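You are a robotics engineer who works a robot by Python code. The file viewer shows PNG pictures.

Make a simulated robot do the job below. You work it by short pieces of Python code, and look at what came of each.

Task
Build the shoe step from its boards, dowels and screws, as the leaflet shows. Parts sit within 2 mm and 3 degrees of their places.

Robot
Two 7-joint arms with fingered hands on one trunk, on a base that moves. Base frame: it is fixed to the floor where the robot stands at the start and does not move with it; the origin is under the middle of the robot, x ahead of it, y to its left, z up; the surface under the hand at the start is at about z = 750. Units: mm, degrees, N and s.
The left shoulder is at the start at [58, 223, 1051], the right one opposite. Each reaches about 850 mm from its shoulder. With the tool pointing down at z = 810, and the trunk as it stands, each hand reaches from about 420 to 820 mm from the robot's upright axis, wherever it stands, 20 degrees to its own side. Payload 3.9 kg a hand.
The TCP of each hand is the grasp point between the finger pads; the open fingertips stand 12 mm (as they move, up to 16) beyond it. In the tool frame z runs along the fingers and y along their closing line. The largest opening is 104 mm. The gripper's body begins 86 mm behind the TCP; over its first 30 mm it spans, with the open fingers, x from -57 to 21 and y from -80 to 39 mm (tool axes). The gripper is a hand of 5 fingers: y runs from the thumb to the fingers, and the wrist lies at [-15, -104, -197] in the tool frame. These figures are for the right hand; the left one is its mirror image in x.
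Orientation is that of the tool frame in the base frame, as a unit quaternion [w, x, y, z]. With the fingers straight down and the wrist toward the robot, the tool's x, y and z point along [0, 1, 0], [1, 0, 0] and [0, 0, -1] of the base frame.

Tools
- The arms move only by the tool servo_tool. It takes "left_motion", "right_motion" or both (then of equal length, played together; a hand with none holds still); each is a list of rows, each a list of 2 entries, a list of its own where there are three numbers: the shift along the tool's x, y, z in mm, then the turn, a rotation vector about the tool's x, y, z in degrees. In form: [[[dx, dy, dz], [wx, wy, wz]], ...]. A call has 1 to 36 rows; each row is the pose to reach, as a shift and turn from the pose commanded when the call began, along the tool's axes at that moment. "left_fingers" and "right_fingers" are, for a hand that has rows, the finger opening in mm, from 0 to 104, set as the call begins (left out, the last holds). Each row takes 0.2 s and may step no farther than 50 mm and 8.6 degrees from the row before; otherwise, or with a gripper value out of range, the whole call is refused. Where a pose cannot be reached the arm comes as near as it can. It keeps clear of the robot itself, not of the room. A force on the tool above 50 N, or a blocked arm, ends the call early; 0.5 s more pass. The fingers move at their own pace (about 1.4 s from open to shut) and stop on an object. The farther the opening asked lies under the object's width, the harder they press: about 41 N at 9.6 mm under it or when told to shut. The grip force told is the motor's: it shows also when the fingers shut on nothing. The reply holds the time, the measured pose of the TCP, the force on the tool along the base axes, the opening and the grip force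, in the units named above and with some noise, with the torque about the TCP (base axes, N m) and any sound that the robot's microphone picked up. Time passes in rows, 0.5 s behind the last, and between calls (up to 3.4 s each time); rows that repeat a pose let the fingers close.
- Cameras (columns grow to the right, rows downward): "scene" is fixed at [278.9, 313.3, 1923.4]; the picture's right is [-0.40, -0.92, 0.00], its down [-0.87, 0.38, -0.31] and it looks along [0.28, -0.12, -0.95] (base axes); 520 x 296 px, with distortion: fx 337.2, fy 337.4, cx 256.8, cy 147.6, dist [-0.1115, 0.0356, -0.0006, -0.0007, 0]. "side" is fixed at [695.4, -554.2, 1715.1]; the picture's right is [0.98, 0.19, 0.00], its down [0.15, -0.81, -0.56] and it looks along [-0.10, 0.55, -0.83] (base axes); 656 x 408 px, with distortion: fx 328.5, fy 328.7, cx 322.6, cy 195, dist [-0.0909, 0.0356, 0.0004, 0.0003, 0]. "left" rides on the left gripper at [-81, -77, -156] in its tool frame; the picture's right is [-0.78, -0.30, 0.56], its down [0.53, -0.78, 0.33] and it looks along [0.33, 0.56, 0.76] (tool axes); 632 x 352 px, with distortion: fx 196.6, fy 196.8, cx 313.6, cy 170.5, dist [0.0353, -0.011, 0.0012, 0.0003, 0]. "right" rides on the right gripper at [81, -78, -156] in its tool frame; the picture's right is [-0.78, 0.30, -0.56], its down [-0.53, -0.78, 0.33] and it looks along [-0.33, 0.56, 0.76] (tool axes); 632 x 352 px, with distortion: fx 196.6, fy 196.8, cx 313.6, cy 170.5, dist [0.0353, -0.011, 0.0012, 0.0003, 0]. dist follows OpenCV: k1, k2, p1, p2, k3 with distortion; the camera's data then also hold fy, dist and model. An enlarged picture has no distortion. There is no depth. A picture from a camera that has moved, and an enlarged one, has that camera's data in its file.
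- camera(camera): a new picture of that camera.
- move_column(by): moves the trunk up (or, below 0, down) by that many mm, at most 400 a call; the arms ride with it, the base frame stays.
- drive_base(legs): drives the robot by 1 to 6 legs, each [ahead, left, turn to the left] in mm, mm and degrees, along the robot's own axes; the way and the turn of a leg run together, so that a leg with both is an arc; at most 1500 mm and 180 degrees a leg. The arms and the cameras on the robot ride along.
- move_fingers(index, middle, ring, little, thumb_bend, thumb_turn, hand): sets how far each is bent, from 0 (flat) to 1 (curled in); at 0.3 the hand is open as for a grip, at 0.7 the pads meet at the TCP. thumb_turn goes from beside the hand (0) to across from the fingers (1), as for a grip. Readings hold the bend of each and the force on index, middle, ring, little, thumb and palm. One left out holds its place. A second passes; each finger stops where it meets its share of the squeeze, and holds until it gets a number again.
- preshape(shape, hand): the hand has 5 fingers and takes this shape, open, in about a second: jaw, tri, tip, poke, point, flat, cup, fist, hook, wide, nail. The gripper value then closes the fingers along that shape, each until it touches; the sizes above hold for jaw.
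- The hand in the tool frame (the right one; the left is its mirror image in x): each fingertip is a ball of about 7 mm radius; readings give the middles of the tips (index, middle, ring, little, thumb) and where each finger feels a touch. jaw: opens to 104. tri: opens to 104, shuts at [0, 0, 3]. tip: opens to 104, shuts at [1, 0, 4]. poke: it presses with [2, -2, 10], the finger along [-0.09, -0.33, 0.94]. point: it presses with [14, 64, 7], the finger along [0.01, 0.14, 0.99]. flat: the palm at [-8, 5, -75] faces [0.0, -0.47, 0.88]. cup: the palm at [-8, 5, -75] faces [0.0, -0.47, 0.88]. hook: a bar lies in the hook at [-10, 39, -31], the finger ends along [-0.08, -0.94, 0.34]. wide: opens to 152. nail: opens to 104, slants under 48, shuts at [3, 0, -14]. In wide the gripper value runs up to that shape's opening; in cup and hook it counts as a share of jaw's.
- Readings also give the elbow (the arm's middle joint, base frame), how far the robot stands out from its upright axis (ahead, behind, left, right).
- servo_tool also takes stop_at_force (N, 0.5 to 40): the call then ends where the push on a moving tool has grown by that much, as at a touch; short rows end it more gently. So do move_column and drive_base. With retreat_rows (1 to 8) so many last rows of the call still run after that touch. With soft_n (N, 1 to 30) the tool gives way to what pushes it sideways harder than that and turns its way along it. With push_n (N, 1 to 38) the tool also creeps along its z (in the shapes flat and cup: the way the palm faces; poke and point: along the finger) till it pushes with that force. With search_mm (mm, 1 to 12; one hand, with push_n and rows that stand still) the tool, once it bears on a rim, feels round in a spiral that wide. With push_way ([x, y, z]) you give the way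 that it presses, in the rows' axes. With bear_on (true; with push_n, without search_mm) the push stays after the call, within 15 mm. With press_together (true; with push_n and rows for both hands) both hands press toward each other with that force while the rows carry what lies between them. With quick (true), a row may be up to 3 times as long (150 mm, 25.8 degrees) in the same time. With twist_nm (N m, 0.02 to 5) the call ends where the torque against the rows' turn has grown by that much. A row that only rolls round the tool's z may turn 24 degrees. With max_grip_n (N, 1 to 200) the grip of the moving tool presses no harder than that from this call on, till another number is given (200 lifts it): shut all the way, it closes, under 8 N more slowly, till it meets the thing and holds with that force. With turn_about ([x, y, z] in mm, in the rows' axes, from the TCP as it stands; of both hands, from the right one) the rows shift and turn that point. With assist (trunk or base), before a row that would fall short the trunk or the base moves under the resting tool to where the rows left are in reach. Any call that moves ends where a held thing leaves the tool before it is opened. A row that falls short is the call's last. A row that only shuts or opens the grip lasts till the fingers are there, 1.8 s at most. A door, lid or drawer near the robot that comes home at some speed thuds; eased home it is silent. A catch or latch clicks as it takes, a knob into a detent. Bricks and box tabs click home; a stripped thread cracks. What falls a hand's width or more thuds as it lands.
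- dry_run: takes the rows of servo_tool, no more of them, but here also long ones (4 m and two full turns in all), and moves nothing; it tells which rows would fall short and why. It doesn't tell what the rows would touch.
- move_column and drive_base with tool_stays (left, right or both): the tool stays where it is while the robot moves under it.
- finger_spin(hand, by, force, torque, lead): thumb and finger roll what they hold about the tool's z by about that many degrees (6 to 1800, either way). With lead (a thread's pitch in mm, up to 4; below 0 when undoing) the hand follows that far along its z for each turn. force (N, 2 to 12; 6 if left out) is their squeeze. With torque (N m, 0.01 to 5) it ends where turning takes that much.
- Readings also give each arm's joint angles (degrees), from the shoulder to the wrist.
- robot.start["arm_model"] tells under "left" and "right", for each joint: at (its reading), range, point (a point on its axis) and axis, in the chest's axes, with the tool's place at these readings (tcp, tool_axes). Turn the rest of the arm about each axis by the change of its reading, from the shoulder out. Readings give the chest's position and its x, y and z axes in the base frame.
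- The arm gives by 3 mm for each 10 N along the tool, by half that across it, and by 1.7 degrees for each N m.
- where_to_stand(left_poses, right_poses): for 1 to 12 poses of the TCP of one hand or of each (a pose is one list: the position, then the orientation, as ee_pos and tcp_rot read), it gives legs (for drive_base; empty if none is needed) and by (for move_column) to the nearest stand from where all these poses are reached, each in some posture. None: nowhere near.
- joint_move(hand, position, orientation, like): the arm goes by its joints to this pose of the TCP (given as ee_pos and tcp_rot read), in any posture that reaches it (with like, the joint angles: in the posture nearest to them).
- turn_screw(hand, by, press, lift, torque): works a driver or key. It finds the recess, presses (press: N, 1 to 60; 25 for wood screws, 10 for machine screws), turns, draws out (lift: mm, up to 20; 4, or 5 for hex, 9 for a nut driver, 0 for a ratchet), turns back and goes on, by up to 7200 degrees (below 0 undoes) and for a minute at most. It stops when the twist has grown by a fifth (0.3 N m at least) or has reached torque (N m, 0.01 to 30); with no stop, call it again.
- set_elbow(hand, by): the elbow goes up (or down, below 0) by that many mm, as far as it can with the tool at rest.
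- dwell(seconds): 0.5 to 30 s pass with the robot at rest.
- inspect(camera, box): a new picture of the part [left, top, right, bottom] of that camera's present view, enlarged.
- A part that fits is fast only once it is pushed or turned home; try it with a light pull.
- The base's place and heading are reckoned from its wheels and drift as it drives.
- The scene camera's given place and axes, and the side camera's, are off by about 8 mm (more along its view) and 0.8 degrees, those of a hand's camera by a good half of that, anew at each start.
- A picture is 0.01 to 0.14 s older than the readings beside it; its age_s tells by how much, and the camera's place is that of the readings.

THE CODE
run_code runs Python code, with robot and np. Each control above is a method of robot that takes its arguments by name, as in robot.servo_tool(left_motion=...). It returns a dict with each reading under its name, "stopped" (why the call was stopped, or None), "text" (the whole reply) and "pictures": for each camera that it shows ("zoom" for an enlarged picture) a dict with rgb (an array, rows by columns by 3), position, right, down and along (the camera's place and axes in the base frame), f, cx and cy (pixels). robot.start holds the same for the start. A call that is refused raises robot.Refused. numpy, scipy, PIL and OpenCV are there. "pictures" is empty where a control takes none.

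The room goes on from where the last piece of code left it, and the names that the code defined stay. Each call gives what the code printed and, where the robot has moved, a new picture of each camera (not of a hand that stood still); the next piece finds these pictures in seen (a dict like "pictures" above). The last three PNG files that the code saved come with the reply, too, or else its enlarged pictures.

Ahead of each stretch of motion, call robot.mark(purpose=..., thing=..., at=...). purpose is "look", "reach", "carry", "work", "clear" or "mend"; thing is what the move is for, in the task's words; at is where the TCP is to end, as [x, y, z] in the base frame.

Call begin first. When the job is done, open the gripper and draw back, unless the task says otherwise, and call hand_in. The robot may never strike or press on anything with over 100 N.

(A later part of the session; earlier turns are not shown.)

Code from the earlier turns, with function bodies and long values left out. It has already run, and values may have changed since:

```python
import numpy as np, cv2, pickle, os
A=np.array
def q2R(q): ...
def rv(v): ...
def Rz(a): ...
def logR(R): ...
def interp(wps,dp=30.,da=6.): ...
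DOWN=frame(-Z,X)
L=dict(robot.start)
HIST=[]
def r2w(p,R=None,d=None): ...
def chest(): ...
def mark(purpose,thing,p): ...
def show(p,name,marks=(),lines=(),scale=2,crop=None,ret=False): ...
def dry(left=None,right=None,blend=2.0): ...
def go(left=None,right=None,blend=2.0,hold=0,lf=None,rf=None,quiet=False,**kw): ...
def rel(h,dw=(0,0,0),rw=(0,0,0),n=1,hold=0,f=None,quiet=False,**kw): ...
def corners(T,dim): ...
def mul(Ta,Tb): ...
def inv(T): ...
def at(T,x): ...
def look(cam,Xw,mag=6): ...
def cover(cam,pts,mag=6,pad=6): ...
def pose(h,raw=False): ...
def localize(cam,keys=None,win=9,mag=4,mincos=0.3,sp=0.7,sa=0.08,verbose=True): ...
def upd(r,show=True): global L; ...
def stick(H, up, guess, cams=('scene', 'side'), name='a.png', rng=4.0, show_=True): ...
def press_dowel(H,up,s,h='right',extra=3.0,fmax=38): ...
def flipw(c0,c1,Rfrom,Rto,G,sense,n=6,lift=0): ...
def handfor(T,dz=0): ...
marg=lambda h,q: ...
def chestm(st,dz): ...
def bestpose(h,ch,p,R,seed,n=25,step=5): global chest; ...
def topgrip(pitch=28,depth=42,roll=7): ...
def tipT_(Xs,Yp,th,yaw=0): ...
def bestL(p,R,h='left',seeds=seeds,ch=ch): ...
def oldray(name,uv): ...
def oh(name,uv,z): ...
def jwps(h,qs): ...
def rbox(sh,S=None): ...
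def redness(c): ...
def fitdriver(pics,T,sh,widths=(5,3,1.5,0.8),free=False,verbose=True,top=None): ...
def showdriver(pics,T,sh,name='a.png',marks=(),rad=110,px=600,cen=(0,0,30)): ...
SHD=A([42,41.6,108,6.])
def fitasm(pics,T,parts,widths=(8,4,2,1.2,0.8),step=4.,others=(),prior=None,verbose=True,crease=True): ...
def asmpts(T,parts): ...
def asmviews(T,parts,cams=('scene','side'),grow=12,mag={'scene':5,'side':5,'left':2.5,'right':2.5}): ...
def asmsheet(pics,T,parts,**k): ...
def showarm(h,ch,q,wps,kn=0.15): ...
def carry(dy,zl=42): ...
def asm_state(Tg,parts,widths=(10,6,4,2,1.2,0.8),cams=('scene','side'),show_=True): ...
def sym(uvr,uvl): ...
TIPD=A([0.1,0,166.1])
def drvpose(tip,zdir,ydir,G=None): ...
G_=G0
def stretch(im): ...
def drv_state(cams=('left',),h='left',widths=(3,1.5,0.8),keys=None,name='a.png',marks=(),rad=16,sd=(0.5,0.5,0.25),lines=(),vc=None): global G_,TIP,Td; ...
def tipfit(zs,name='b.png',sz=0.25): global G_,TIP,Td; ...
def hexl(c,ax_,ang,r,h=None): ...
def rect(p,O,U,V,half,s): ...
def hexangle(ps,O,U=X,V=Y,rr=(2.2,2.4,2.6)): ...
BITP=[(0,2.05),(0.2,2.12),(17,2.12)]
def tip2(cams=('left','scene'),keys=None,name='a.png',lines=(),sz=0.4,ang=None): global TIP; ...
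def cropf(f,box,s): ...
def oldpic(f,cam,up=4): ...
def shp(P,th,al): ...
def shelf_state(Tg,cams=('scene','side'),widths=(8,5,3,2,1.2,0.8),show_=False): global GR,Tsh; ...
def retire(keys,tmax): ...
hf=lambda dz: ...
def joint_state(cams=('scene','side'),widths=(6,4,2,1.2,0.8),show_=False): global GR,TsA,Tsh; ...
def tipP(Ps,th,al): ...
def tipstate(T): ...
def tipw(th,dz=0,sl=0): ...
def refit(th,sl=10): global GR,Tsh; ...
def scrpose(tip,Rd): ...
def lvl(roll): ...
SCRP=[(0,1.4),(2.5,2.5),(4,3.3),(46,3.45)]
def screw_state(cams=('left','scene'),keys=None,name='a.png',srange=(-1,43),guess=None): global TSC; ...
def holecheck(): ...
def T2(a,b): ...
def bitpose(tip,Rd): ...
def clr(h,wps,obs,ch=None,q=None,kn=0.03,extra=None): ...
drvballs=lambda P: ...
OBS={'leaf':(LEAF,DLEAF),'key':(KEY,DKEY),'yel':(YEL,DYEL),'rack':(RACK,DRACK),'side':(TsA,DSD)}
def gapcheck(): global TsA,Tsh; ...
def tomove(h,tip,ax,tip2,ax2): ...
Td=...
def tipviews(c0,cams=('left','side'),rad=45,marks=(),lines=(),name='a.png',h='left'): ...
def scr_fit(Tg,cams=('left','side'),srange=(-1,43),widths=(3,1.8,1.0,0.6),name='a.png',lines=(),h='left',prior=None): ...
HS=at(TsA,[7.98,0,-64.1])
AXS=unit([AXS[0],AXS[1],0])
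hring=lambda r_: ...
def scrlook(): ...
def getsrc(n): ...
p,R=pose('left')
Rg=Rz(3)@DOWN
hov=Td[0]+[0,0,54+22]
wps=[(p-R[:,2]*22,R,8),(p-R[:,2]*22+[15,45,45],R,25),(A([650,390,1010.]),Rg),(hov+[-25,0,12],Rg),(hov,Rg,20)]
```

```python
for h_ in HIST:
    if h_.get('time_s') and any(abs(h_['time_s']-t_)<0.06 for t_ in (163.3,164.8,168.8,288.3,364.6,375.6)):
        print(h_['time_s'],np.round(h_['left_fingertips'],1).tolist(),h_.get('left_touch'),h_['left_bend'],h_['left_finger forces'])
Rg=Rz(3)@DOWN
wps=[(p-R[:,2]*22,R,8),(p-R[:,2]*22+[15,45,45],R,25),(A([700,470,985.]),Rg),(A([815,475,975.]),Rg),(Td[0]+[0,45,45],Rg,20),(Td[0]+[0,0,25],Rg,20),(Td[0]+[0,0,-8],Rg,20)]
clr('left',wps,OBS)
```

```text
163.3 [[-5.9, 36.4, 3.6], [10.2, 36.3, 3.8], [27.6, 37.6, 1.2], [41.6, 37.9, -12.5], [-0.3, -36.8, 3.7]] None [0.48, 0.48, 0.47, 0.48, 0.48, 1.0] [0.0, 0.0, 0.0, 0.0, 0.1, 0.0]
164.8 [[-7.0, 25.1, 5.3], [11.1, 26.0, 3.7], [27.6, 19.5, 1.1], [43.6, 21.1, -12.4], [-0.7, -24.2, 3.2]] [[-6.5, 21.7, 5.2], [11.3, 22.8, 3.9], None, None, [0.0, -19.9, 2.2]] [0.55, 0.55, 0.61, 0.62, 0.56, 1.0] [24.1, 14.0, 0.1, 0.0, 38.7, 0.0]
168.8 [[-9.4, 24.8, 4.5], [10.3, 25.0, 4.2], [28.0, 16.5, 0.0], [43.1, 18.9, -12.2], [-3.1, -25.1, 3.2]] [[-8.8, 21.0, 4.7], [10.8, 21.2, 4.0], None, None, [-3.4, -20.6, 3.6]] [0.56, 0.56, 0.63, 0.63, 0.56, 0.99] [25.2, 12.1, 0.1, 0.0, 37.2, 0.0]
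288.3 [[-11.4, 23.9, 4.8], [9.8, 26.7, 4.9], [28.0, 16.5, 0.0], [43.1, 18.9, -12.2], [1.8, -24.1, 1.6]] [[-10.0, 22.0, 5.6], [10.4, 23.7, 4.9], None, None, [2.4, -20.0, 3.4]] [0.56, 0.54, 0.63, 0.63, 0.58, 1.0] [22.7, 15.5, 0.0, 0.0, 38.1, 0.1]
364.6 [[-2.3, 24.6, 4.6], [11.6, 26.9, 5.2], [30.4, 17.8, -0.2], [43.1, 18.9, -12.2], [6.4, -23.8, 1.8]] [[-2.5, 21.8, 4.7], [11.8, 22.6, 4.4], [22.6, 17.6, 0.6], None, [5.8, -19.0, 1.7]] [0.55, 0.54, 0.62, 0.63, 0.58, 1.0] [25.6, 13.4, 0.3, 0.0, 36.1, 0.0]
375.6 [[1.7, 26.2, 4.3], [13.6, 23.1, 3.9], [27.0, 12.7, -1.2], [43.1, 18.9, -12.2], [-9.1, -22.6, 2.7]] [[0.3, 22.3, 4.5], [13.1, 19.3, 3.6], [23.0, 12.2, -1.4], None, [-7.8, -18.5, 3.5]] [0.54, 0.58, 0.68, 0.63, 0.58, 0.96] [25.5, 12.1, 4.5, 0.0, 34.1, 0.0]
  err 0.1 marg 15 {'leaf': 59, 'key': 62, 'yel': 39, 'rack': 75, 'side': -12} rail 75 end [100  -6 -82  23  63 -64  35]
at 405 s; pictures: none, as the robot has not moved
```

```python
for h_ in HIST:
    if 'left_ee_pos' in h_ and 164<h_['time_s']<376:
        R_=q2R(h_['left_tcp_rot']); ft=A(h_['left_fingertips'])
        print(round(h_['time_s'],1),'F',(R_.T@A(h_['left_wrist_force'])).round(1),'M',(R_.T@A(h_['left_moment'])).round(2),'x',ft[[0,1,2,4],0],'y',ft[[0,1,2,4],1],h_['left_finger forces'])
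print(robot.start.keys())
print(robot.start['text'][:3000])
```

```text
164.8 F [-1.5 -0.7  0.7] M [-0.01 -0.02  0.  ] x [-7.  11.1 27.6 -0.7] y [ 25.1  26.   19.5 -24.2] [24.1, 14.0, 0.1, 0.0, 38.7, 0.0]
168.8 F [-0.4 -0.3  3. ] M [-0.02 -0.01  0.03] x [-9.4 10.3 28.  -3.1] y [ 24.8  25.   16.5 -25.1] [25.2, 12.1, 0.1, 0.0, 37.2, 0.0]
170.1 F [0.2 0.6 4. ] M [ 0.01 -0.01  0.01] x [-6.2 10.4 28.  -1.4] y [ 25.1  24.6  16.5 -24.9] [23.6, 14.8, 0.1, 0.0, 38.2, 0.0]
175.0 F [0.8 0.1 3.1] M [-0.01  0.01  0.  ] x [-6.2  9.7 28.   1. ] y [ 25.1  25.8  16.5 -24.8] [23.1, 15.5, 0.0, 0.1, 38.5, 0.1]
177.2 F [1.  0.5 3.1] M [-0.   -0.03  0.01] x [-6.2 10.3 28.  -1.6] y [ 25.1  25.2  16.5 -25.7] [23.7, 14.6, 0.0, 0.0, 38.3, 0.0]
181.5 F [0.3 0.4 3.1] M [0.02 0.02 0.01] x [-6.2 10.3 28.  -1.6] y [ 25.1  25.2  16.5 -25.7] [23.1, 15.7, 0.1, 0.1, 38.8, 0.0]
185.5 F [ 0.4 -0.5  3.2] M [0.01 0.02 0.02] x [-6.2 10.3 28.  -1.6] y [ 25.1  25.2  16.5 -25.7] [23.4, 14.5, 0.0, 0.0, 37.8, 0.1]
190.1 F [-0.2  0.4  3.6] M [-0.01 -0.   -0.01] x [-6.2 10.3 28.  -1.6] y [ 25.1  25.2  16.5 -25.7] [23.0, 14.5, 0.0, 0.0, 37.5, 0.1]
194.1 F [ 0.8 -0.6  3.6] M [-0.01 -0.   -0.  ] x [-6.2  8.4 28.  -1.6] y [ 25.1  24.3  16.5 -25.7] [23.0, 14.1, 0.1, 0.0, 37.1, 0.0]
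194.8 F [ 0.8 -0.7  2. ] M [ 0.   -0.02 -0.01] x [-6.2  8.4 28.  -1.6] y [ 25.1  24.3  16.5 -25.7] [23.2, 14.2, 0.1, 0.0, 37.2, 0.0]
288.3 F [ 0.2 -0.4  2.4] M [0.01 0.01 0.01] x [-11.4   9.8  28.    1.8] y [ 23.9  26.7  16.5 -24.1] [22.7, 15.5, 0.0, 0.0, 38.1, 0.1]
289.6 F [-0.4 -0.2  2.8] M [0.01 0.02 0.  ] x [-11.4   9.8  28.    1.8] y [ 23.9  26.7  16.5 -24.1] [22.6, 15.5, 0.0, 0.0, 38.1, 0.0]
291.5 F [ 0.  -0.4  0.4] M [ 0.    0.03 -0.02] x [-11.4   9.8  28.    1.8] y [ 23.9  26.7  16.5 -24.1] [22.6, 15.5, 0.0, 0.0, 38.2, 0.1]
293.8 F [-0.2 -0.6  3.5] M [ 0.03 -0.    0.  ] x [-11.4   9.8  28.    1.8] y [ 23.9  26.7  16.5 -24.1] [22.5, 15.6, 0.0, 0.0, 38.0, 0.0]
298.4 F [0.4 0.3 2.9] M [ 0.01 -0.02 -0.01] x [-11.4   9.8  28.    1.8] y [ 23.9  26.7  16.5 -24.1] [23.1, 15.0, 0.0, 0.1, 38.0, 0.0]
303.9 F [ 0.4 -0.1  3.1] M [-0.02 -0.01 -0.01] x [-6.3 10.8 28.   6.9] y [ 25.1  27.3  16.5 -23.4] [25.2, 14.2, 0.5, 0.0, 38.6, 0.0]
311.5 F [0.3 0.3 3.9] M [-0.   -0.    0.01] x [-4.  13.4 29.9  5.7] y [ 24.7  27.5  19.7 -24.2] [25.2, 12.7, 0.2, 0.0, 37.6, 0.0]
313.4 F [0.  1.1 4.4] M [ 0.01 -0.02 -0.  ] x [-4.  13.4 29.9  5.7] y [ 24.7  27.5  19.7 -24.2] [25.2, 12.7, 0.2, 0.0, 37.5, 0.1]
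317.7 F [-0.1  0.4  3.4] M [ 0.01 -0.02  0.04] x [-4.  13.4 28.1  5.7] y [ 24.7  27.5  18.6 -24.2] [24.2, 13.4, 4.4, 0.1, 38.0, 0.0]
318.9 F [-0.4 -0.5  3.3] M [ 0.03 -0.02 -0.02] x [-4.  13.4 28.6  5.7] y [ 24.7  27.5  18.8 -24.2] [24.7, 13.1, 1.8, 0.0, 37.7, 0.0]
321.7 F [-0.8 -0.   3.3] M [ 0.03  0.01 -0.02] x [-4.  13.5 28.6  4.8] y [ 24.7  26.7  18.8 -24.1] [24.1, 13.3, 0.8, 0.0, 37.9, 0.0]
324.7 F [-0.4 -0.8  4.2] M [ 0.    0.   -0.05] x [-4.  11.6 28.6  4.8] y [ 24.7  26.9  18.8 -24.1] [24.8, 12.5, 0.5, 0.0, 37.0, 0.0]
325.9 F [0.3 0.6 3.4] M [-0.02  0.01 -0.02] x [-4.  11.6 28.6  4.8] y [ 24.7  26.9  18.8 -24.1] [24.8, 12.5, 0.4, 0.0, 37.1, 0.1]
326.8 F [-0.8 -0.3  3.8] M [ 0.03  0.01 -0.02] x [-4.  11.6 28.6  4.8] y [ 24.7  26.9  18.8 -24.1] [24.7, 12.4, 0.4, 0.0, 36.9, 0.1]
330.8 F [-0.2 -0.2  3.4] M [-0.   -0.04 -0.01] x [-4.  11.6 30.4  4.8] y [ 24.7  26.9  17.8 -24.1] [24.8, 12.4, 0.4, 0.1, 37.1, 0.1]
334.0 F [0.6 0.1 2.7] M [-0.04 -0.04 -0.01] x [-4.  11.6 30.4  4.8] y [ 24.7  26.9  17.8 -24.1] [24.7, 12.3, 0.3, 0.0, 37.2, 0.0]
335.1 F [ 0.5 -0.   3.9] M [-0.01  0.02 -0.03] x [-4.  11.6 30.4  4.8] y [ 24.7  26.9  17.8 -24.1] [24.7, 12.4, 0.3, 0.0, 37.1, 0.0]
340.9 F [-0.  -0.4  3.9] M [-0.02 -0.03  0.01] x [-4.  11.6 30.4  4.8] y [ 24.7  26.9  17.8 -24.1] [24.6, 12.3, 0.4, 0.0, 37.2, 0.0]
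341.8 F [ 0.7 -0.6  3.8] M [ 0.    0.02 -0.01] x [-4.  11.6 30.4  4.8] y [ 24.7  26.9  17.8 -24.1] [24.8, 12.4, 0.2, 0.1, 37.2, 0.0]
343.2 F [-0.  -0.   2.8] M [ 0.03 -0.01  0.03] x [-4.  11.6 30.4  4.8] y [ 24.7  26.9  17.8 -24.1] [24.7, 12.4, 0.3, 0.0, 37.0, 0.0]
347.7 F [0.7 0.2 3.9] M [-0.02 -0.02 -0.05] x [-4.  11.6 30.4  4.8] y [ 24.7  26.9  17.8 -24.1] [24.7, 12.5, 0.3, 0.0, 37.1, 0.0]
349.7 F [-0.9  0.6  3.2] M [-0.01  0.02  0.01] x [-4.  11.6 30.4  4.8] y [ 24.7  26.9  17.8 -24.1] [24.7, 12.4, 0.2, 0.1, 37.2, 0.0]
353.1 F [ 0.6 -0.1  4. ] M [-0.   -0.02  0.01] x [-4.  11.6 30.4  4.8] y [ 24.7  26.9  17.8 -24.1] [24.7, 12.5, 0.4, 0.0, 37.2, 0.0]
357.4 F [ 0.2 -0.7  3.4] M [-0.   -0.01  0.01] x [-4.  11.6 30.4  4.8] y [ 24.7  26.9  17.8 -24.1] [24.6, 12.5, 0.3, 0.0, 37.1, 0.1]
361.3 F [1.1 2.6 1.6] M [-0.    0.01  0.04] x [-2.3 11.6 30.4  6.4] y [ 24.6  26.9  17.8 -23.8] [25.4, 13.3, 0.3, 0.1, 36.2, 0.1]
364.6 F [ 0.7  3.4 -0.2] M [-0.03  0.02  0.02] x [-2.3 11.6 30.4  6.4] y [ 24.6  26.9  17.8 -23.8] [25.6, 13.4, 0.3, 0.0, 36.1, 0.0]
370.5 F [0.2 0.  2.5] M [-0.02 -0.01  0.01] x [-2.3 13.  30.5  5.1] y [ 24.6  27.   17.4 -24.1] [24.3, 12.6, 0.6, 0.0, 37.0, 0.0]
373.2 F [-0.6 -0.4  3.1] M [-0.01 -0.16 -0.03] x [-9.1 14.  27.3  5.1] y [ 27.6  28.1  15.5 -22.8] [23.1, 13.3, 8.2, 0.1, 34.2, 0.1]
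375.6 F [ 3.3 -0.3  3.5] M [0.03 0.03 0.01] x [ 1.7 13.6 27.  -9.1] y [ 26.2  23.1  12.7 -22.6] [25.5, 12.1, 4.5, 0.0, 34.1, 0.0]
dict_keys(['stopped', 'text', 'time_s', 'left_ee_pos', 'left_tcp_rot', 'left_wrist_force', 'left_moment', 'left_finger_gap', 'left_grasp_force', 'left_shape', 'left_bend', 'left_finger forces', 'left_fingertips', 'left_joint angles', 'left_elbow', 'right_ee_pos', 'right_tcp_rot', 'right_wrist_force', 'right_moment', 'right_finger_gap', 'right_grasp_force', 'right_shape', 'right_bend', 'right_finger forces', 'right_fingertips', 'right_joint angles', 'right_elbow', 'trunk travel left (down, up)', 'robot x, y, heading', 'stands out', 'chest position', 'chest axes', 'pictures', 'arm_model'])
time_s: 0.0
left_ee_pos: [618.3, 90.0, 1002.0]
left_tcp_rot: [-0.001, 0.708, 0.707, 0.0]
left_wrist_force: [-0.3, 0.1, 0.5]
left_moment: [0.0, 0.0, -0.01]
left_finger_gap: 103.6
left_grasp_force: 0.2
left_shape: jaw
left_bend: [0.3, 0.3, 0.3, 0.3, 0.3, 0.97]
left_finger forces: [0.0, 0.0, 0.0, 0.0, 0.0, 0.1]
left_fingertips: [[-6.1, 58.3, 3.0], [11.9, 59.1, 4.5], [28.0, 60.5, -0.5], [43.6, 57.0, -18.7], [0.0, -58.7, 2.9]]
left_joint angles: [82.9, 7.4, -31.4, 84.7, 25.3, -112.1, 32.9]
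left_elbow: [376.4, 252.8, 972.9]
right_ee_pos: [432.8, -281.2, 977.1]
right_tcp_rot: [0.0, 0.707, 0.707, -0.001]
right_wrist_force: [0.1, -1.0, 0.5]
right_moment: [-0.01, 0.0, 0.01]
right_finger_gap: 103.6
right_grasp_force: 0.0
right_shape: jaw
right_bend: [0.3, 0.3, 0.3, 0.3, 0.3, 0.97]
right_finger forces: [0.0, 0.0, 0.0, 0.0, 0.0, 0.0]
right_fingertips: [[5.3, 58.0, 3.4], [-11.8, 59.9, 4.7], [-27.7, 59.2, 0.1], [-42.6, 56.9, -19.0], [0.6, -59.1, 1.6]]
right_joint angles: [2.2, 126.4, 18.4, 129.5, 91.5, -50.0, 58.9]
right_elbow: [104.9, -484.0, 1245.3]
trunk travel left (down, up): [-175.0, 216.0]
robot x, y, heading: [0.2, -2.1, 0.0]
stands out: [694.0, 424.0, 324.0, 564.0]
chest position: [19.6, -1.2, 1058.8]
chest axes: [[0.9859, 0.0001, -0.1674], [0.0, 1.0, 0.0006], [0.1674, -0.0006, 0.9859]]
at 405 s; pictures: none, as the robot has not moved
```

```python
for h in ('right','left'):
  print(h)
  for h_ in HIST:
    if h+'_ee_pos' in h_ and h_[h+'_grasp_force']>25 and not (h=='left' and 164<h_['time_s']<376):
        R_=q2R(h_[h+'_tcp_rot']); ft=A(h_[h+'_fingertips']); F_=R_.T@A(h_[h+'_wrist_force']); M_=R_.T@A(h_[h+'_moment'])
        if abs(F_[0])>3 or abs(M_[2])>0.15: print(round(h_['time_s'],1),'F',F_.round(1),'M',M_.round(2),'x',ft[:,0],'y',ft[[0,1,2,4],1],h_[h+'_finger forces'])
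```

```text
right
149.3 F [-11.5  -2.9 -27.9] M [-0.02 -0.06 -0.06] x [  5.5 -11.2 -27.4 -43.4   0.8] y [ 14.1  11.9  10.4 -10.3] [22.8, 14.2, 5.6, 0.0, 44.4, 0.1]
151.5 F [-17.8  -2.6 -33.1] M [0.07 0.26 0.06] x [  4.5 -10.9 -27.4 -43.4   0.8] y [ 13.3  11.6  10.4 -10.3] [22.4, 13.1, 5.0, 0.0, 44.8, 8.9]
157.0 F [ -3.7  -1.9 -12.9] M [ 0.01  0.02 -0.07] x [  5.2 -11.2 -26.9 -43.4   1.5] y [ 14.   11.8   8.5 -11.2] [21.2, 12.4, 4.5, 0.0, 40.5, 2.2]
158.8 F [ -3.2  -0.4 -10.4] M [-0.02  0.03 -0.03] x [  6.  -11.2 -26.9 -43.4   1.5] y [ 13.5  11.8   8.5 -11.2] [22.6, 11.9, 4.4, 0.1, 40.1, 1.8]
161.6 F [ -4.7  -0.4 -11.5] M [ 0.01  0.04 -0.03] x [  6.  -11.2 -26.9 -43.4   1.5] y [ 13.5  11.8   8.5 -11.2] [22.6, 12.0, 4.6, 0.1, 40.4, 1.9]
163.3 F [ -4.2  -1.9 -11.7] M [ 0.    0.02 -0.02] x [  6.  -11.2 -26.9 -43.4   1.5] y [ 13.5  11.8   8.5 -11.2] [22.5, 12.0, 4.6, 0.0, 40.3, 1.9]
164.8 F [ -4.7  -0.5 -10.7] M [0.03 0.02 0.02] x [  6.  -11.2 -26.9 -43.4   1.5] y [ 13.5  11.8   8.5 -11.2] [22.5, 12.1, 4.6, 0.0, 40.3, 2.0]
168.8 F [ -4.2  -1.  -11.3] M [ 0.03  0.13 -0.1 ] x [  3.5 -11.2 -26.9 -43.4   1.2] y [ 12.9  11.8   8.5 -11.4] [20.5, 12.7, 4.7, 0.0, 40.5, 3.0]
181.5 F [ -0.5  -2.3 -13.4] M [ 0.15 -0.07  0.2 ] x [  5.4  -6.5 -27.  -43.4   1.7] y [ 14.2  12.1   8.2 -10.8] [23.3, 17.3, 5.7, 0.1, 47.5, 0.3]
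185.5 F [13.   1.6 -3.6] M [-0.07  0.01 -0.03] x [  5.4  -9.9 -27.5 -43.4   1.7] y [ 14.2  12.4   7.3 -10.8] [22.9, 10.8, 5.5, 0.0, 39.6, 0.3]
190.1 F [13.8 -2.7 -4.1] M [-0.04  0.02 -0.02] x [  5.4 -10.8 -27.5 -43.4   1.5] y [ 14.2  10.6   7.3 -10.9] [22.0, 10.8, 4.6, 0.0, 41.6, 0.1]
194.1 F [ 3.3 -1.1 -0.8] M [0.   0.04 0.03] x [  5.4 -10.8 -27.5 -43.4   1. ] y [ 14.2  10.9   7.3 -11.2] [22.6, 11.7, 5.2, 0.1, 40.8, 0.1]
194.8 F [ 3.7 -0.7 -1.5] M [0.01 0.01 0.09] x [  5.4 -10.8 -27.5 -43.4   1. ] y [ 14.2  10.9   7.3 -11.2] [22.5, 11.6, 5.2, 0.0, 40.9, 0.1]
321.7 F [ -4.5  -2.5 -10.9] M [ 0.02 -0.03  0.07] x [  6.2  -9.5 -27.6 -41.5   2.2] y [14.9 12.1  8.  -9.5] [21.5, 15.2, 4.2, 0.0, 43.1, 0.0]
324.7 F [-14.6  -3.3 -31.8] M [0.02 0.51 0.05] x [  5.4  -9.5 -27.9 -41.5   3.4] y [14.2 12.1  8.5 -9.8] [22.5, 12.2, 4.8, 0.0, 44.4, 14.5]
325.9 F [-18.2  -1.7 -43.2] M [0.17 0.51 0.11] x [  5.4  -8.8 -27.9 -41.5   3. ] y [ 14.2  10.8   8.5 -11. ] [23.2, 12.2, 4.9, 0.0, 46.1, 19.1]
330.8 F [ 0.2 -0.8 -1. ] M [-0.11 -0.3  -0.28] x [  4.9 -11.4 -27.4 -41.5  19.7] y [16.1  7.6  4.2 -2.5] [26.4, 11.0, 0.1, 0.1, 37.5, 8.5]
334.0 F [ -3.2  -3.7 -10.2] M [-0.19  0.38 -0.08] x [  3.   -9.8 -26.9 -41.5  20. ] y [16.4  5.3  0.9 -0.7] [32.0, 4.8, 0.1, 0.0, 37.8, 5.5]
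347.7 F [5.  0.7 9.9] M [-0.21 -0.08  0.09] x [  6.5 -12.  -27.3 -42.8   1.5] y [ 11.8   9.3   6.6 -13. ] [23.2, 11.1, 5.6, 0.0, 40.7, 0.1]
364.6 F [-4.1 -0.9  1. ] M [ 0.03  0.02 -0.04] x [  7.6 -11.8 -27.7 -42.8  -0.2] y [ 10.9   8.5   6.8 -13.3] [20.7, 10.4, 7.3, 0.0, 38.4, 0.0]
381.9 F [-3.9 -0.4  2.5] M [-0.01 -0.01 -0.07] x [  7.6  -8.6 -26.8 -42.8   1.3] y [ 10.9   9.    6.3 -14. ] [20.5, 10.8, 6.7, 0.0, 38.0, 0.0]
389.1 F [-4.6  0.7  1.8] M [-0.01 -0.   -0.09] x [  7.6  -8.6 -26.8 -42.8   1.3] y [ 10.9   9.    6.3 -14. ] [20.5, 10.9, 6.7, 0.0, 38.1, 0.0]
391.0 F [-4.5  0.4  1.2] M [ 0.02 -0.01 -0.08] x [  7.6  -8.6 -26.8 -42.8   1.3] y [ 10.9   9.    6.3 -14. ] [20.5, 10.9, 6.8, 0.1, 37.9, 0.0]
392.1 F [-3.6 -1.1  1.8] M [-0.01 -0.05 -0.09] x [  7.6  -8.6 -26.8 -42.8   1.3] y [ 10.9   9.    6.3 -14. ] [20.5, 10.9, 6.7, 0.0, 38.0, 0.1]
393.9 F [-3.9 -0.2  1.3] M [ 0.02 -0.02 -0.08] x [  7.6  -8.6 -26.8 -42.8   1.3] y [ 10.9   9.    6.3 -14. ] [20.6, 10.8, 6.7, 0.0, 37.9, 0.0]
395.9 F [-3.8  0.6  2. ] M [-0.02  0.01 -0.07] x [  7.6  -8.6 -26.8 -42.8   1.3] y [ 10.9   9.    6.3 -14. ] [20.5, 10.9, 6.7, 0.1, 37.9, 0.0]
397.0 F [-3.3 -1.   1.5] M [-0.03 -0.04 -0.07] x [  7.6  -8.6 -26.8 -42.8   1.3] y [ 10.9   9.    6.3 -14. ] [20.3, 10.8, 6.7, 0.0, 38.0, 0.0]
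400.8 F [-3.8 -0.3  2.6] M [-0.   -0.04 -0.11] x [  7.6  -8.6 -26.8 -42.8   1.3] y [ 10.9   9.    6.3 -14. ] [20.3, 10.8, 6.5, 0.1, 38.1, 0.1]
402.8 F [-3.5  0.1  3.8] M [-0.04 -0.02 -0.08] x [  7.6 -10.2 -26.8 -42.8   1.3] y [ 10.9   8.3   6.3 -14. ] [20.3, 10.8, 6.7, 0.1, 37.6, 0.0]
left
21.9 F [ 0.3 -0.5  0.2] M [ 0.04 -0.    0.43] x [-6.6  9.8 27.5 42.9 -0.5] y [ 12.6  12.   13.  -12.5] [21.3, 10.5, 5.1, 6.2, 40.2, 0.1]
30.7 F [ 7.5  0.1 -3.5] M [0.06 0.11 0.33] x [-5.8 12.  27.8 42.5  5.5] y [  7.2  10.4  11.1 -16.2] [16.8, 8.2, 9.4, 6.9, 41.8, 0.0]
34.5 F [ 4.1 -1.8  2.6] M [-0.06  0.16  0.16] x [-4.8 11.1 28.2 41.9 -0.5] y [ 10.8   9.4   8.3 -14.3] [21.9, 9.2, 2.1, 2.3, 36.0, 0.0]
44.8 F [ 3.1 -0.1  0.9] M [-0.02 -0.02  0.15] x [-6.2  9.4 27.1 42.1 -0.9] y [ 12.9  11.5  10.3 -11.6] [20.6, 11.0, 6.5, 0.0, 38.3, 0.0]
52.1 F [ 1.6 -1.4 -0.4] M [-0.01 -0.11  0.17] x [-6.4 13.4 28.4 42.1  0.3] y [ 14.   10.2   9.5 -11.7] [20.2, 10.9, 7.5, 0.1, 39.5, 0.0]
91.8 F [ 4.  -0.5  0.2] M [0.   0.02 0.03] x [-7.1 10.  26.6 42.1 -0.5] y [ 12.5  10.9   8.  -13. ] [20.3, 10.2, 6.3, 0.0, 36.7, 0.1]
103.5 F [ 4.1 -0.3  4.8] M [-0.01 -0.01  0.08] x [-7.1  9.6 26.6 42.1 -0.5] y [ 12.5  10.1   8.  -13. ] [19.6, 9.7, 6.4, 0.0, 35.3, 0.0]
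122.7 F [ 6.3 -1.6  0.3] M [-0.    0.16  0.  ] x [-6.1 11.4 26.9 42.1  0.3] y [ 12.5  10.    7.7 -12.9] [20.0, 12.0, 5.3, 0.1, 37.0, 0.1]
124.3 F [ 6.6  0.2 -0.2] M [ 0.01  0.15 -0.01] x [-6.1 11.4 26.9 42.1  0.3] y [ 12.5  10.    8.5 -12.9] [19.9, 12.1, 5.3, 0.0, 37.1, 0.0]
125.2 F [ 5.8 -0.4 -0.4] M [-0.    0.17 -0.02] x [-6.1 11.4 26.9 42.1  0.3] y [ 12.5  10.    8.5 -12.9] [19.9, 12.2, 5.3, 0.1, 37.0, 0.0]
130.5 F [ 6.6 -1.4  0.1] M [0.05 0.14 0.01] x [-6.1  9.8 27.9 42.1  0.3] y [ 12.5  10.9   9.7 -12.9] [19.8, 11.9, 5.1, 0.1, 36.6, 0.1]
131.8 F [ 6.3 -0.8  0.7] M [0.04 0.18 0.01] x [-6.1 10.  28.3 42.1 -0.8] y [ 12.5   9.8   7.8 -12.7] [20.9, 10.6, 4.3, 0.0, 35.4, 0.0]
133.9 F [ 5.9 -1.3 -0.8] M [0.15 0.13 0.05] x [-6.5 12.5 27.4 42.1 -0.6] y [ 13.4  10.5   9.4 -12.1] [21.4, 9.5, 5.7, 0.0, 36.5, 0.0]
at 405 s; pictures: none, as the robot has not moved
```

```python
p,R=pose('left'); Rg=Rz(3)@DOWN
pre=A([800,478,978.])
wps=[(p-R[:,2]*2,R,1.0),(p-R[:,2]*24,R,9),(p-R[:,2]*24+[15,50,45],R,28),(A([690,470,985.]),Rg),(pre,Rg,35)]
print([w[0].round() for w in wps]); clr('left',wps,OBS)
mark('reach','electric driver',pre)
r=go(left=wps,lf=20,blend=1.5)
z=look('scene',HS+[0,20,0],6); show(z,'a.png',lines=[hring(5.2),[HS,HS-AXS*33]],crop=(HS+[0,20,0],110),scale=3)
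```

```text
[array([553., 312., 836.]), array([552., 317., 858.]), array([567., 367., 903.]), array([690., 470., 985.]), array([800., 478., 978.])]
  err 0.0 marg 22 {'leaf': 55, 'key': 73, 'yel': 126, 'rack': 139, 'side': -12} rail 114 end [106  15 -83  54  66 -74  42]
t=410.0 stopped=None | left joints allow a turn about the tool's z of: [60.0, -50.0] | stops so far: 1, the hardest at 52 N
  L [798.9 479.7 978.3] z [ 0.   -0.01 -1.  ] y [1.   0.05 0.  ] F [-0.2  0.5  0.7] M [ 0.05  0.01 -0.01] gap 20.3 grip 0.0 q [101  15 -72  55  57 -78  40]
at 410 s; pictures: scene, left, side, a.png
```

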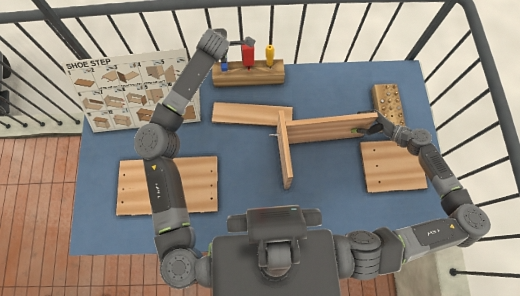

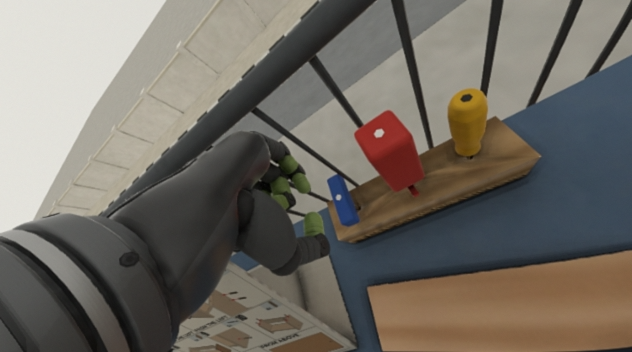

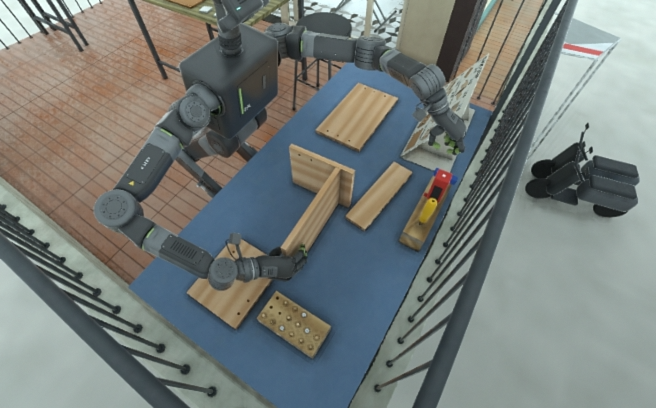

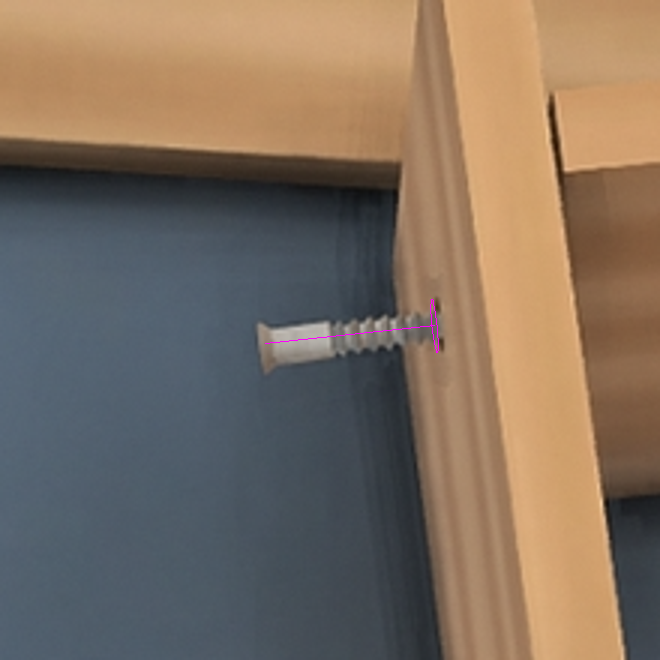

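```python
localize('left',keys=['K','YM'],mincos=0.1,sp=1.0)
pics=[cover(c,list(corners(Td,SHD[:3])),5 if c=='left' else 6,pad=8) for c in ('left','side','scene')]
Td2=fitdriver(pics,Td,SHD,widths=(4,3,1.5,0.8))
print(Td[0].round(1),Td2[0].round(1),np.degrees(np.arctan2(Td2[1][1,1],Td2[1][0,1])))
print(getsrc('showdriver'))
showdriver(pics,Td2,SHD)
```

```text
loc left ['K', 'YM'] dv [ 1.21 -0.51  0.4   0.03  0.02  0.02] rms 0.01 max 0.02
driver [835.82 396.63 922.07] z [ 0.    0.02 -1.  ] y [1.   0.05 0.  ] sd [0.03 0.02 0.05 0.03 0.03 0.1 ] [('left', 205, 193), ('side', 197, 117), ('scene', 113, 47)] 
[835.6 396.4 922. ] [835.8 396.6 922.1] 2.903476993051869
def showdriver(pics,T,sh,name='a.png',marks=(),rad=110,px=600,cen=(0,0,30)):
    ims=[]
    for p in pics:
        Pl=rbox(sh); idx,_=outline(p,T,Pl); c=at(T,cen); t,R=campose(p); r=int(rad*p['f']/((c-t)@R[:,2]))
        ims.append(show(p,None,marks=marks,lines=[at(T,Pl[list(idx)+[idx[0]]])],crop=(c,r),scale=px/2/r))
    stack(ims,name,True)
at 410 s; pictures: a.png
```

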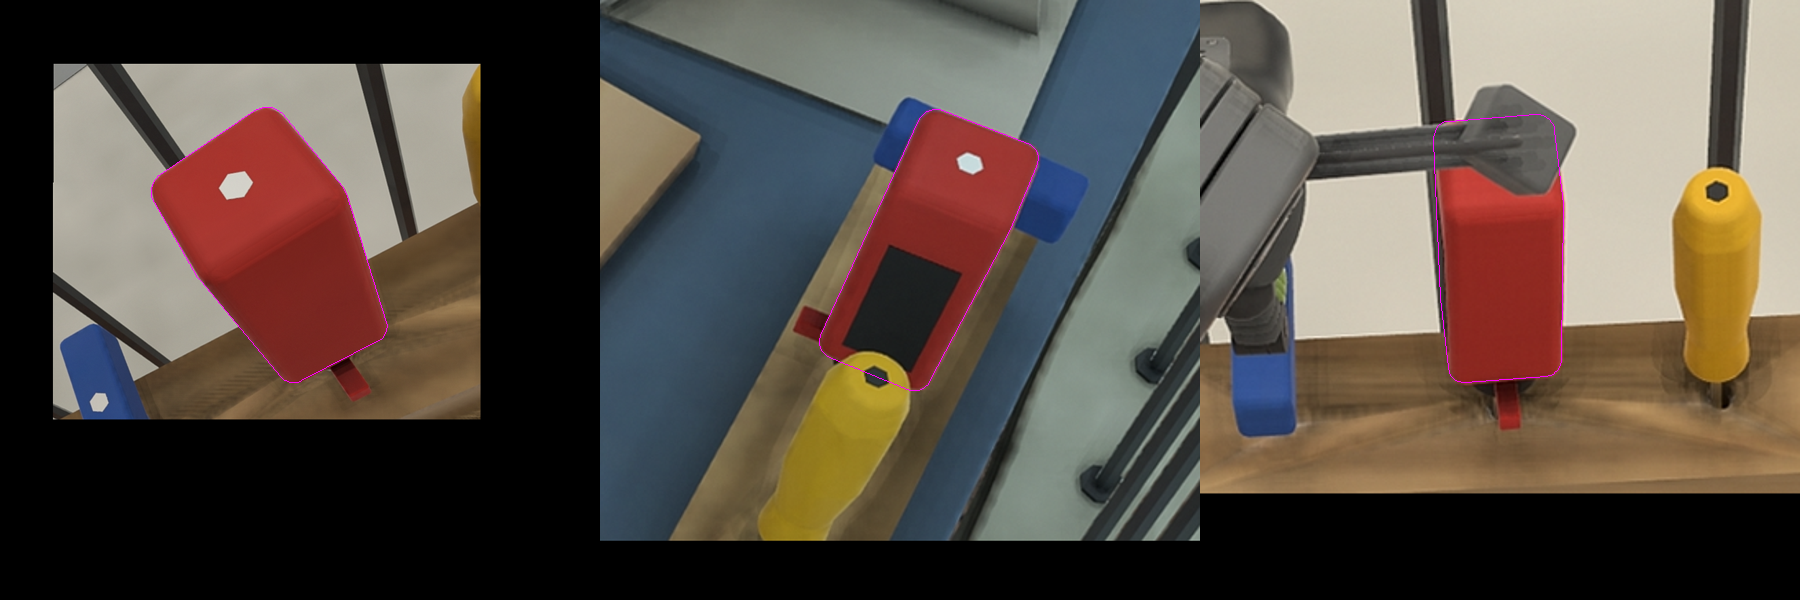

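```python
Td=Td2; Rg=Td[1].copy(); gp=at(Td,[0,0,8])
print('grip',gp.round(1),Rg.round(2))
mark('reach','electric driver',gp)
upd(robot.preshape(shape='jaw',hand='left'),False)
wps=[(at(Td,[58,0,-48]),Rg,30),(at(Td,[0,0,-30]),Rg,25),(at(Td,[0,0,0]),Rg,18),(gp,Rg,8)]
clr('left',wps,OBS)
r=go(left=wps,lf=70,blend=1.2,max_grip_n=200)
localize('left',keys=['K','YM'],mincos=0.1,sp=1.0)
e=mul(inv(pose('left')),Td); print('driver in tool',e[0].round(1),logR(e[1]).round(1), L['left_finger forces'])
```

```text
grip [835.8 396.8 914.1] [[-0.05  1.    0.  ]
 [ 1.    0.05  0.02]
 [ 0.02  0.   -1.  ]]
  err 0.1 marg 13 {'leaf': 53, 'key': 62, 'yel': 38, 'rack': 75, 'side': 169} rail 75 end [ 99  -7 -75  22  55 -65  34]
t=413.6 stopped=None | left joints allow a turn about the tool's z of: [20.0, 0.0] | stops so far: 1, the hardest at 52 N
  L [838.2 394.6 912.5] z [ 0.    0.03 -1.  ] y [1.   0.05 0.  ] F [ 0.3 -0.2 -0.3] M [-0.02  0.02  0.01] gap 69.1 grip 0.0 q [ 99 -10 -72  17  53 -65  32]
  loc left ['YM'] dv [-0.15  0.32  0.08 -0.01 -0.    0.  ] rms 0.00 max 0.00
driver in tool [ 2.  -2.  -9.6] [-0.2 -0.1  0.1] [0.0, 0.1, 0.1, 0.0, 0.0, 0.1]
at 414 s; pictures: scene, left, side, 1646_zoom.png, 1647_zoom.png
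```

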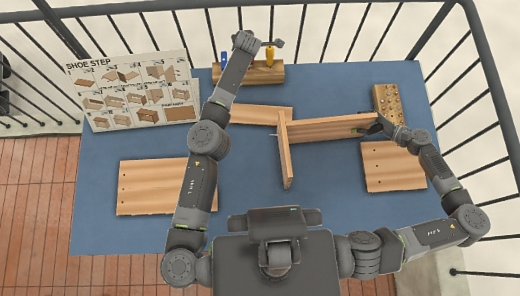

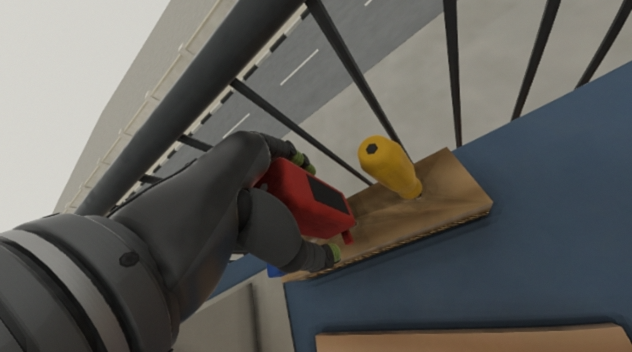

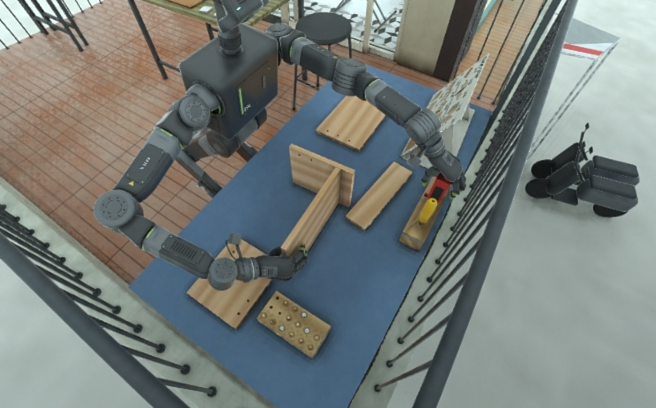

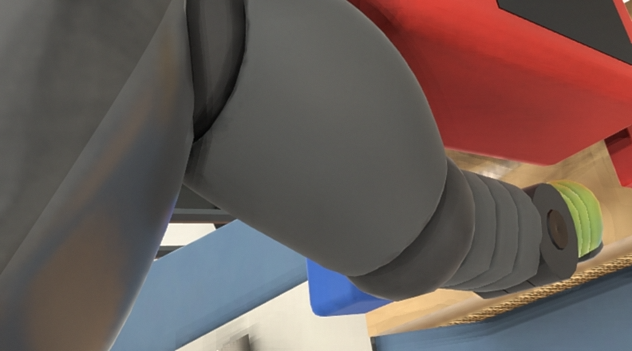

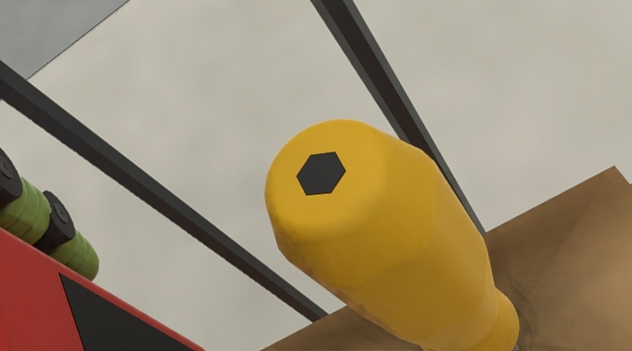

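```python
p,R=pose('left')
r=rel('left',R@A([0.8,-2,-1.]),n=1,hold=4,f=0,max_grip_n=200)
print(L['left_fingertips'],L['left_finger forces'],L.get('left_touch'))
G_=mul(inv(pose('left')),Td)
zs=drv_state(cams=('left','side'),keys=['YM'],vc=('left',))
SH0=HS-AXS*35
p,R=pose('left'); Pl_=bitpose(SH0-AXS*22,lvl(75))
Rm=rv(0.5*logR(Pl_[1]@R.T))@R
wps=[(p+[0,0,76],R,22),(A([770,440,1008.]),R),(A([610,600,985.]),Rm),(Pl_[0]+[0,45,14],Pl_[1]),(Pl_[0],Pl_[1],20)]
clr('left',wps,OBS,extra=drvballs); print([w[0].round() for w in wps])
print(min(at(mul(P_,G_),TIPD)[2] for P_ in interp([wps[0][:2]]+[w[:2] for w in wps[1:]],10,3)))
```

```text
t=415.0 stopped=None | left joints allow a turn about the tool's z of: [30.0, -10.0] | stops so far: 1, the hardest at 52 N
  L [834.3 397.4 914.9] z [-0.    0.03 -1.  ] y [1.   0.05 0.  ] F [ 1.1 -0.  -0.4] M [ 0.01 -0.04  0.01] gap 36.8 grip 22.1 q [100  -7 -79  22  59 -65  34]
[[-6.1, 24.8, 4.9], [10.3, 25.3, 4.5], [26.9, 22.8, -0.9], [42.0, 22.7, -12.0], [0.2, -28.7, 2.8]] [1.9, 0.4, 0.0, 0.0, 1.4, 0.1] [[-6.2, 19.5, 3.5], [11.3, 19.9, 4.4], None, None, [-0.2, -22.4, 2.9]]
  loc left ['YM'] dv [ 0.34 -0.97 -0.21  0.01  0.01 -0.  ] rms 0.01 max 0.01
driver [834.41 396.76 922.35] z [ 0.01  0.03 -1.  ] y [1.   0.06 0.01] sd [0.02 0.03 0.07 0.05 0.05 0.1 ] [('left', 107, 89), ('side', 126, 90)] 
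  driver in tool [ 0.5 -0.5 -7.1] [-0.39  0.01 -0.39] tip in tool [  0.6   0.7 159. ] tip [835.52 401.34 756.32]
  err 141.5 marg 3 {'leaf': -51, 'key': 37, 'yel': 34, 'rack': -5, 'side': 56} rail 76 end [  75   17  -36    5   99 -112   50]
[array([835., 397., 991.]), array([ 770.,  440., 1008.]), array([610., 600., 985.]), array([541., 564., 858.]), array([541., 519., 844.])]
834.416089547063
at 415 s; pictures: scene, left, side, a.png
```

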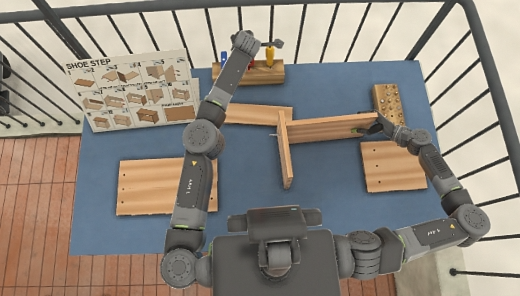

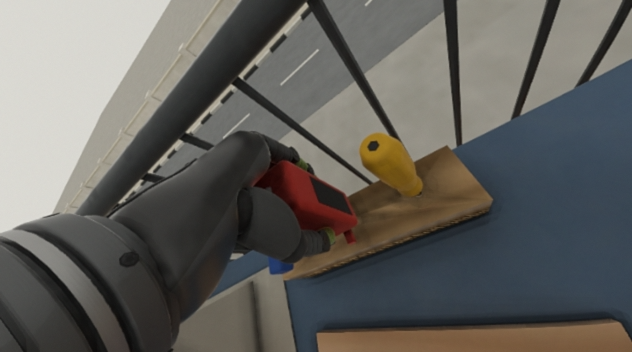

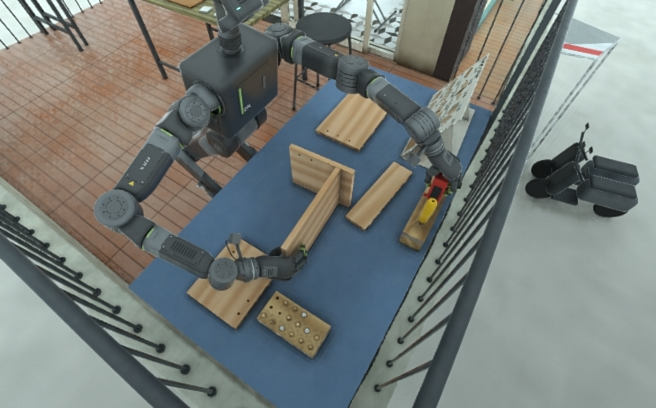

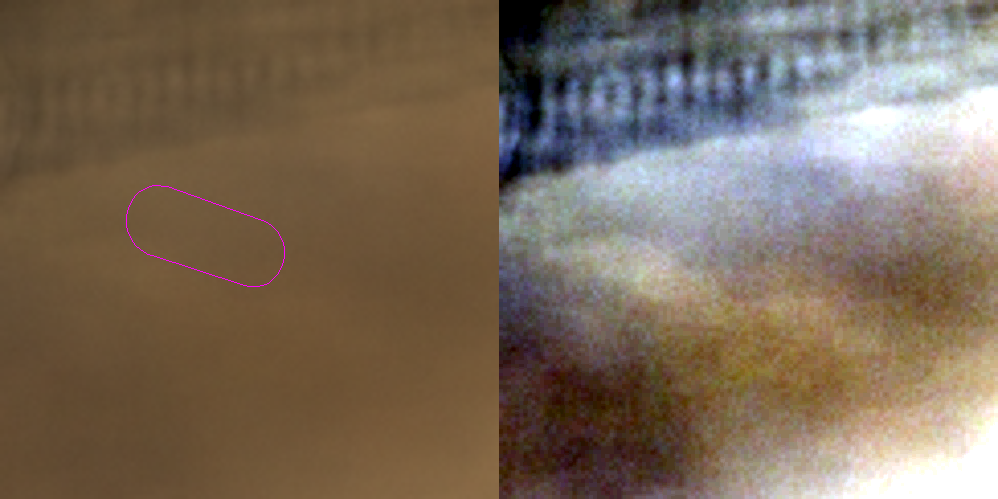

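```python
wps=[(p+[0,0,73],R,20),(A([770,430,1000.]),R),(A([610,590,985.]),Rm),(Pl_[0]+[0,45,14],Pl_[1]),(Pl_[0],Pl_[1],20)]
dry(left=wps,blend=1.0)
q0=A([107,-8,-72,30,63,-68,24.])
for kn in (0.03,0.15):
    clr('left',wps[1:],OBS,extra=drvballs,q=q0,kn=kn)
showarm('left',chest(),q0,interp([w[:2] for w in wps[1:]],60,20))
```

```text
rows 24 every row is in reach
left fingertips at the last pose, as now bent (base frame): [[703.0, 281.0, 820.0], [688.0, 285.0, 815.0], [674.0, 295.0, 815.0], [663.0, 311.0, 809.0], [684.0, 289.0, 871.0]]
  err 0.0 marg 26 {'leaf': 62, 'key': 44, 'yel': 83, 'rack': 27, 'side': 56} rail 148 end [ 57  68 -65 109 119 -44 100]
  err 0.0 marg 31 {'leaf': 62, 'key': 44, 'yel': 83, 'rack': 27, 'side': 56} rail 148 end [ 53  67 -59 109 116 -46 101]
   [730. 470. 996.] [107  24 -81  71  73 -83  59] marg 32 elbow [ 435.  700. 1123.] wrist [ 646.  498. 1202.] rail 181
   [690. 510. 992.] [107  35 -80  80  82 -84  67] marg 31 elbow [ 407.  757. 1115.] wrist [ 625.  565. 1200.] rail 216
   [650. 550. 989.] [105  46 -79  87  92 -83  74] marg 32 elbow [ 369.  809. 1103.] wrist [ 601.  633. 1190.] rail 255
   [610. 590. 985.] [102  58 -76  92 101 -82  78] marg 33 elbow [ 322.  851. 1087.] wrist [ 571.  702. 1175.] rail 297
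   [587. 581. 943.] [ 91  64 -73  97 109 -73  87] marg 42 elbow [ 291.  871. 1055.] wrist [ 553.  729. 1107.] rail 312
   [564. 573. 900.] [ 75  69 -68 102 116 -62  92] marg 42 elbow [ 255.  885. 1025.] wrist [ 526.  749. 1033.] rail 315
   [541. 564. 858.] [ 55  73 -60 105 126 -50  93] marg 38 elbow [ 220.  892. 1000.] wrist [489. 760. 953.] rail 343
   [541. 519. 844.] [ 53  67 -59 109 116 -46 101] marg 35 elbow [238. 880. 977.] wrist [489. 715. 939.] rail 360
  worst 0.0
at 415 s; pictures: scene, side
```

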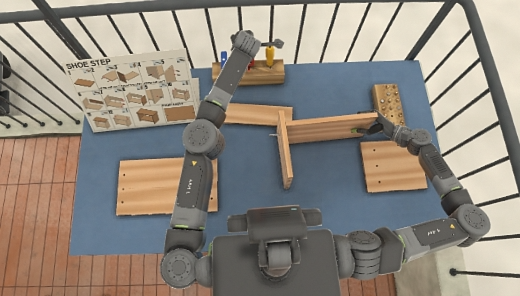

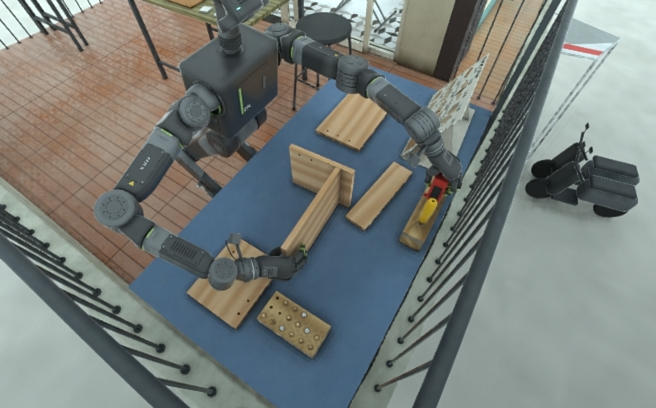

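```python
p,R=pose('left')
wps=[(p+[0,0,71],R,22),(p+[-3,0,76],R,5),(A([770,430,1000.]),R),(A([610,590,985.]),Rm),(Pl_[0]+[0,45,14],Pl_[1]),(Pl_[0],Pl_[1],20)]
mark('carry','electric driver to the screw',Pl_[0])
r=go(left=wps,blend=1.2)
print(L['left_fingertips'],L['left_finger forces'])
zs=drv_state(keys=['K','YM'],vc=('left','scene'),rad=40,lines=[hring(5.2),[HS,HS-AXS*35]])
```

```text
t=420.6 stopped=None | left joints allow a turn about the tool's z of: [240.0, -110.0] | stops so far: 1, the hardest at 52 N
  L [540.2 520.6 843. ] z [ 0.04 -1.    0.  ] y [ 0.27  0.01 -0.96] F [-0.3 -0.3 -2.8] M [0.03 0.   0.03] gap 28.6 grip 40.6 q [ 54  68 -61 108 117 -46 100]
[[-0.9, 26.2, 3.8], [13.2, 26.5, 4.0], [28.1, 18.6, 0.0], [43.0, 21.1, -11.4], [0.5, -23.1, 2.4]] [25.6, 17.0, 7.4, 0.1, 39.5, 0.0]
no features
driver [540.41 527.79 843.3 ] z [-0.01 -1.   -0.08] y [ 0.2   0.07 -0.98] sd [0.05 0.09 0.13 0.15 0.3  0.06] [('left', 105, 77)] 
  driver in tool [-0.6 -0.1 -7.1] [-3.77  4.04 -3.74] tip in tool [ 11.5  10.4 158.2] tip [538.96 362.18 830.53]
at 421 s; pictures: scene, left, side, a.png
```

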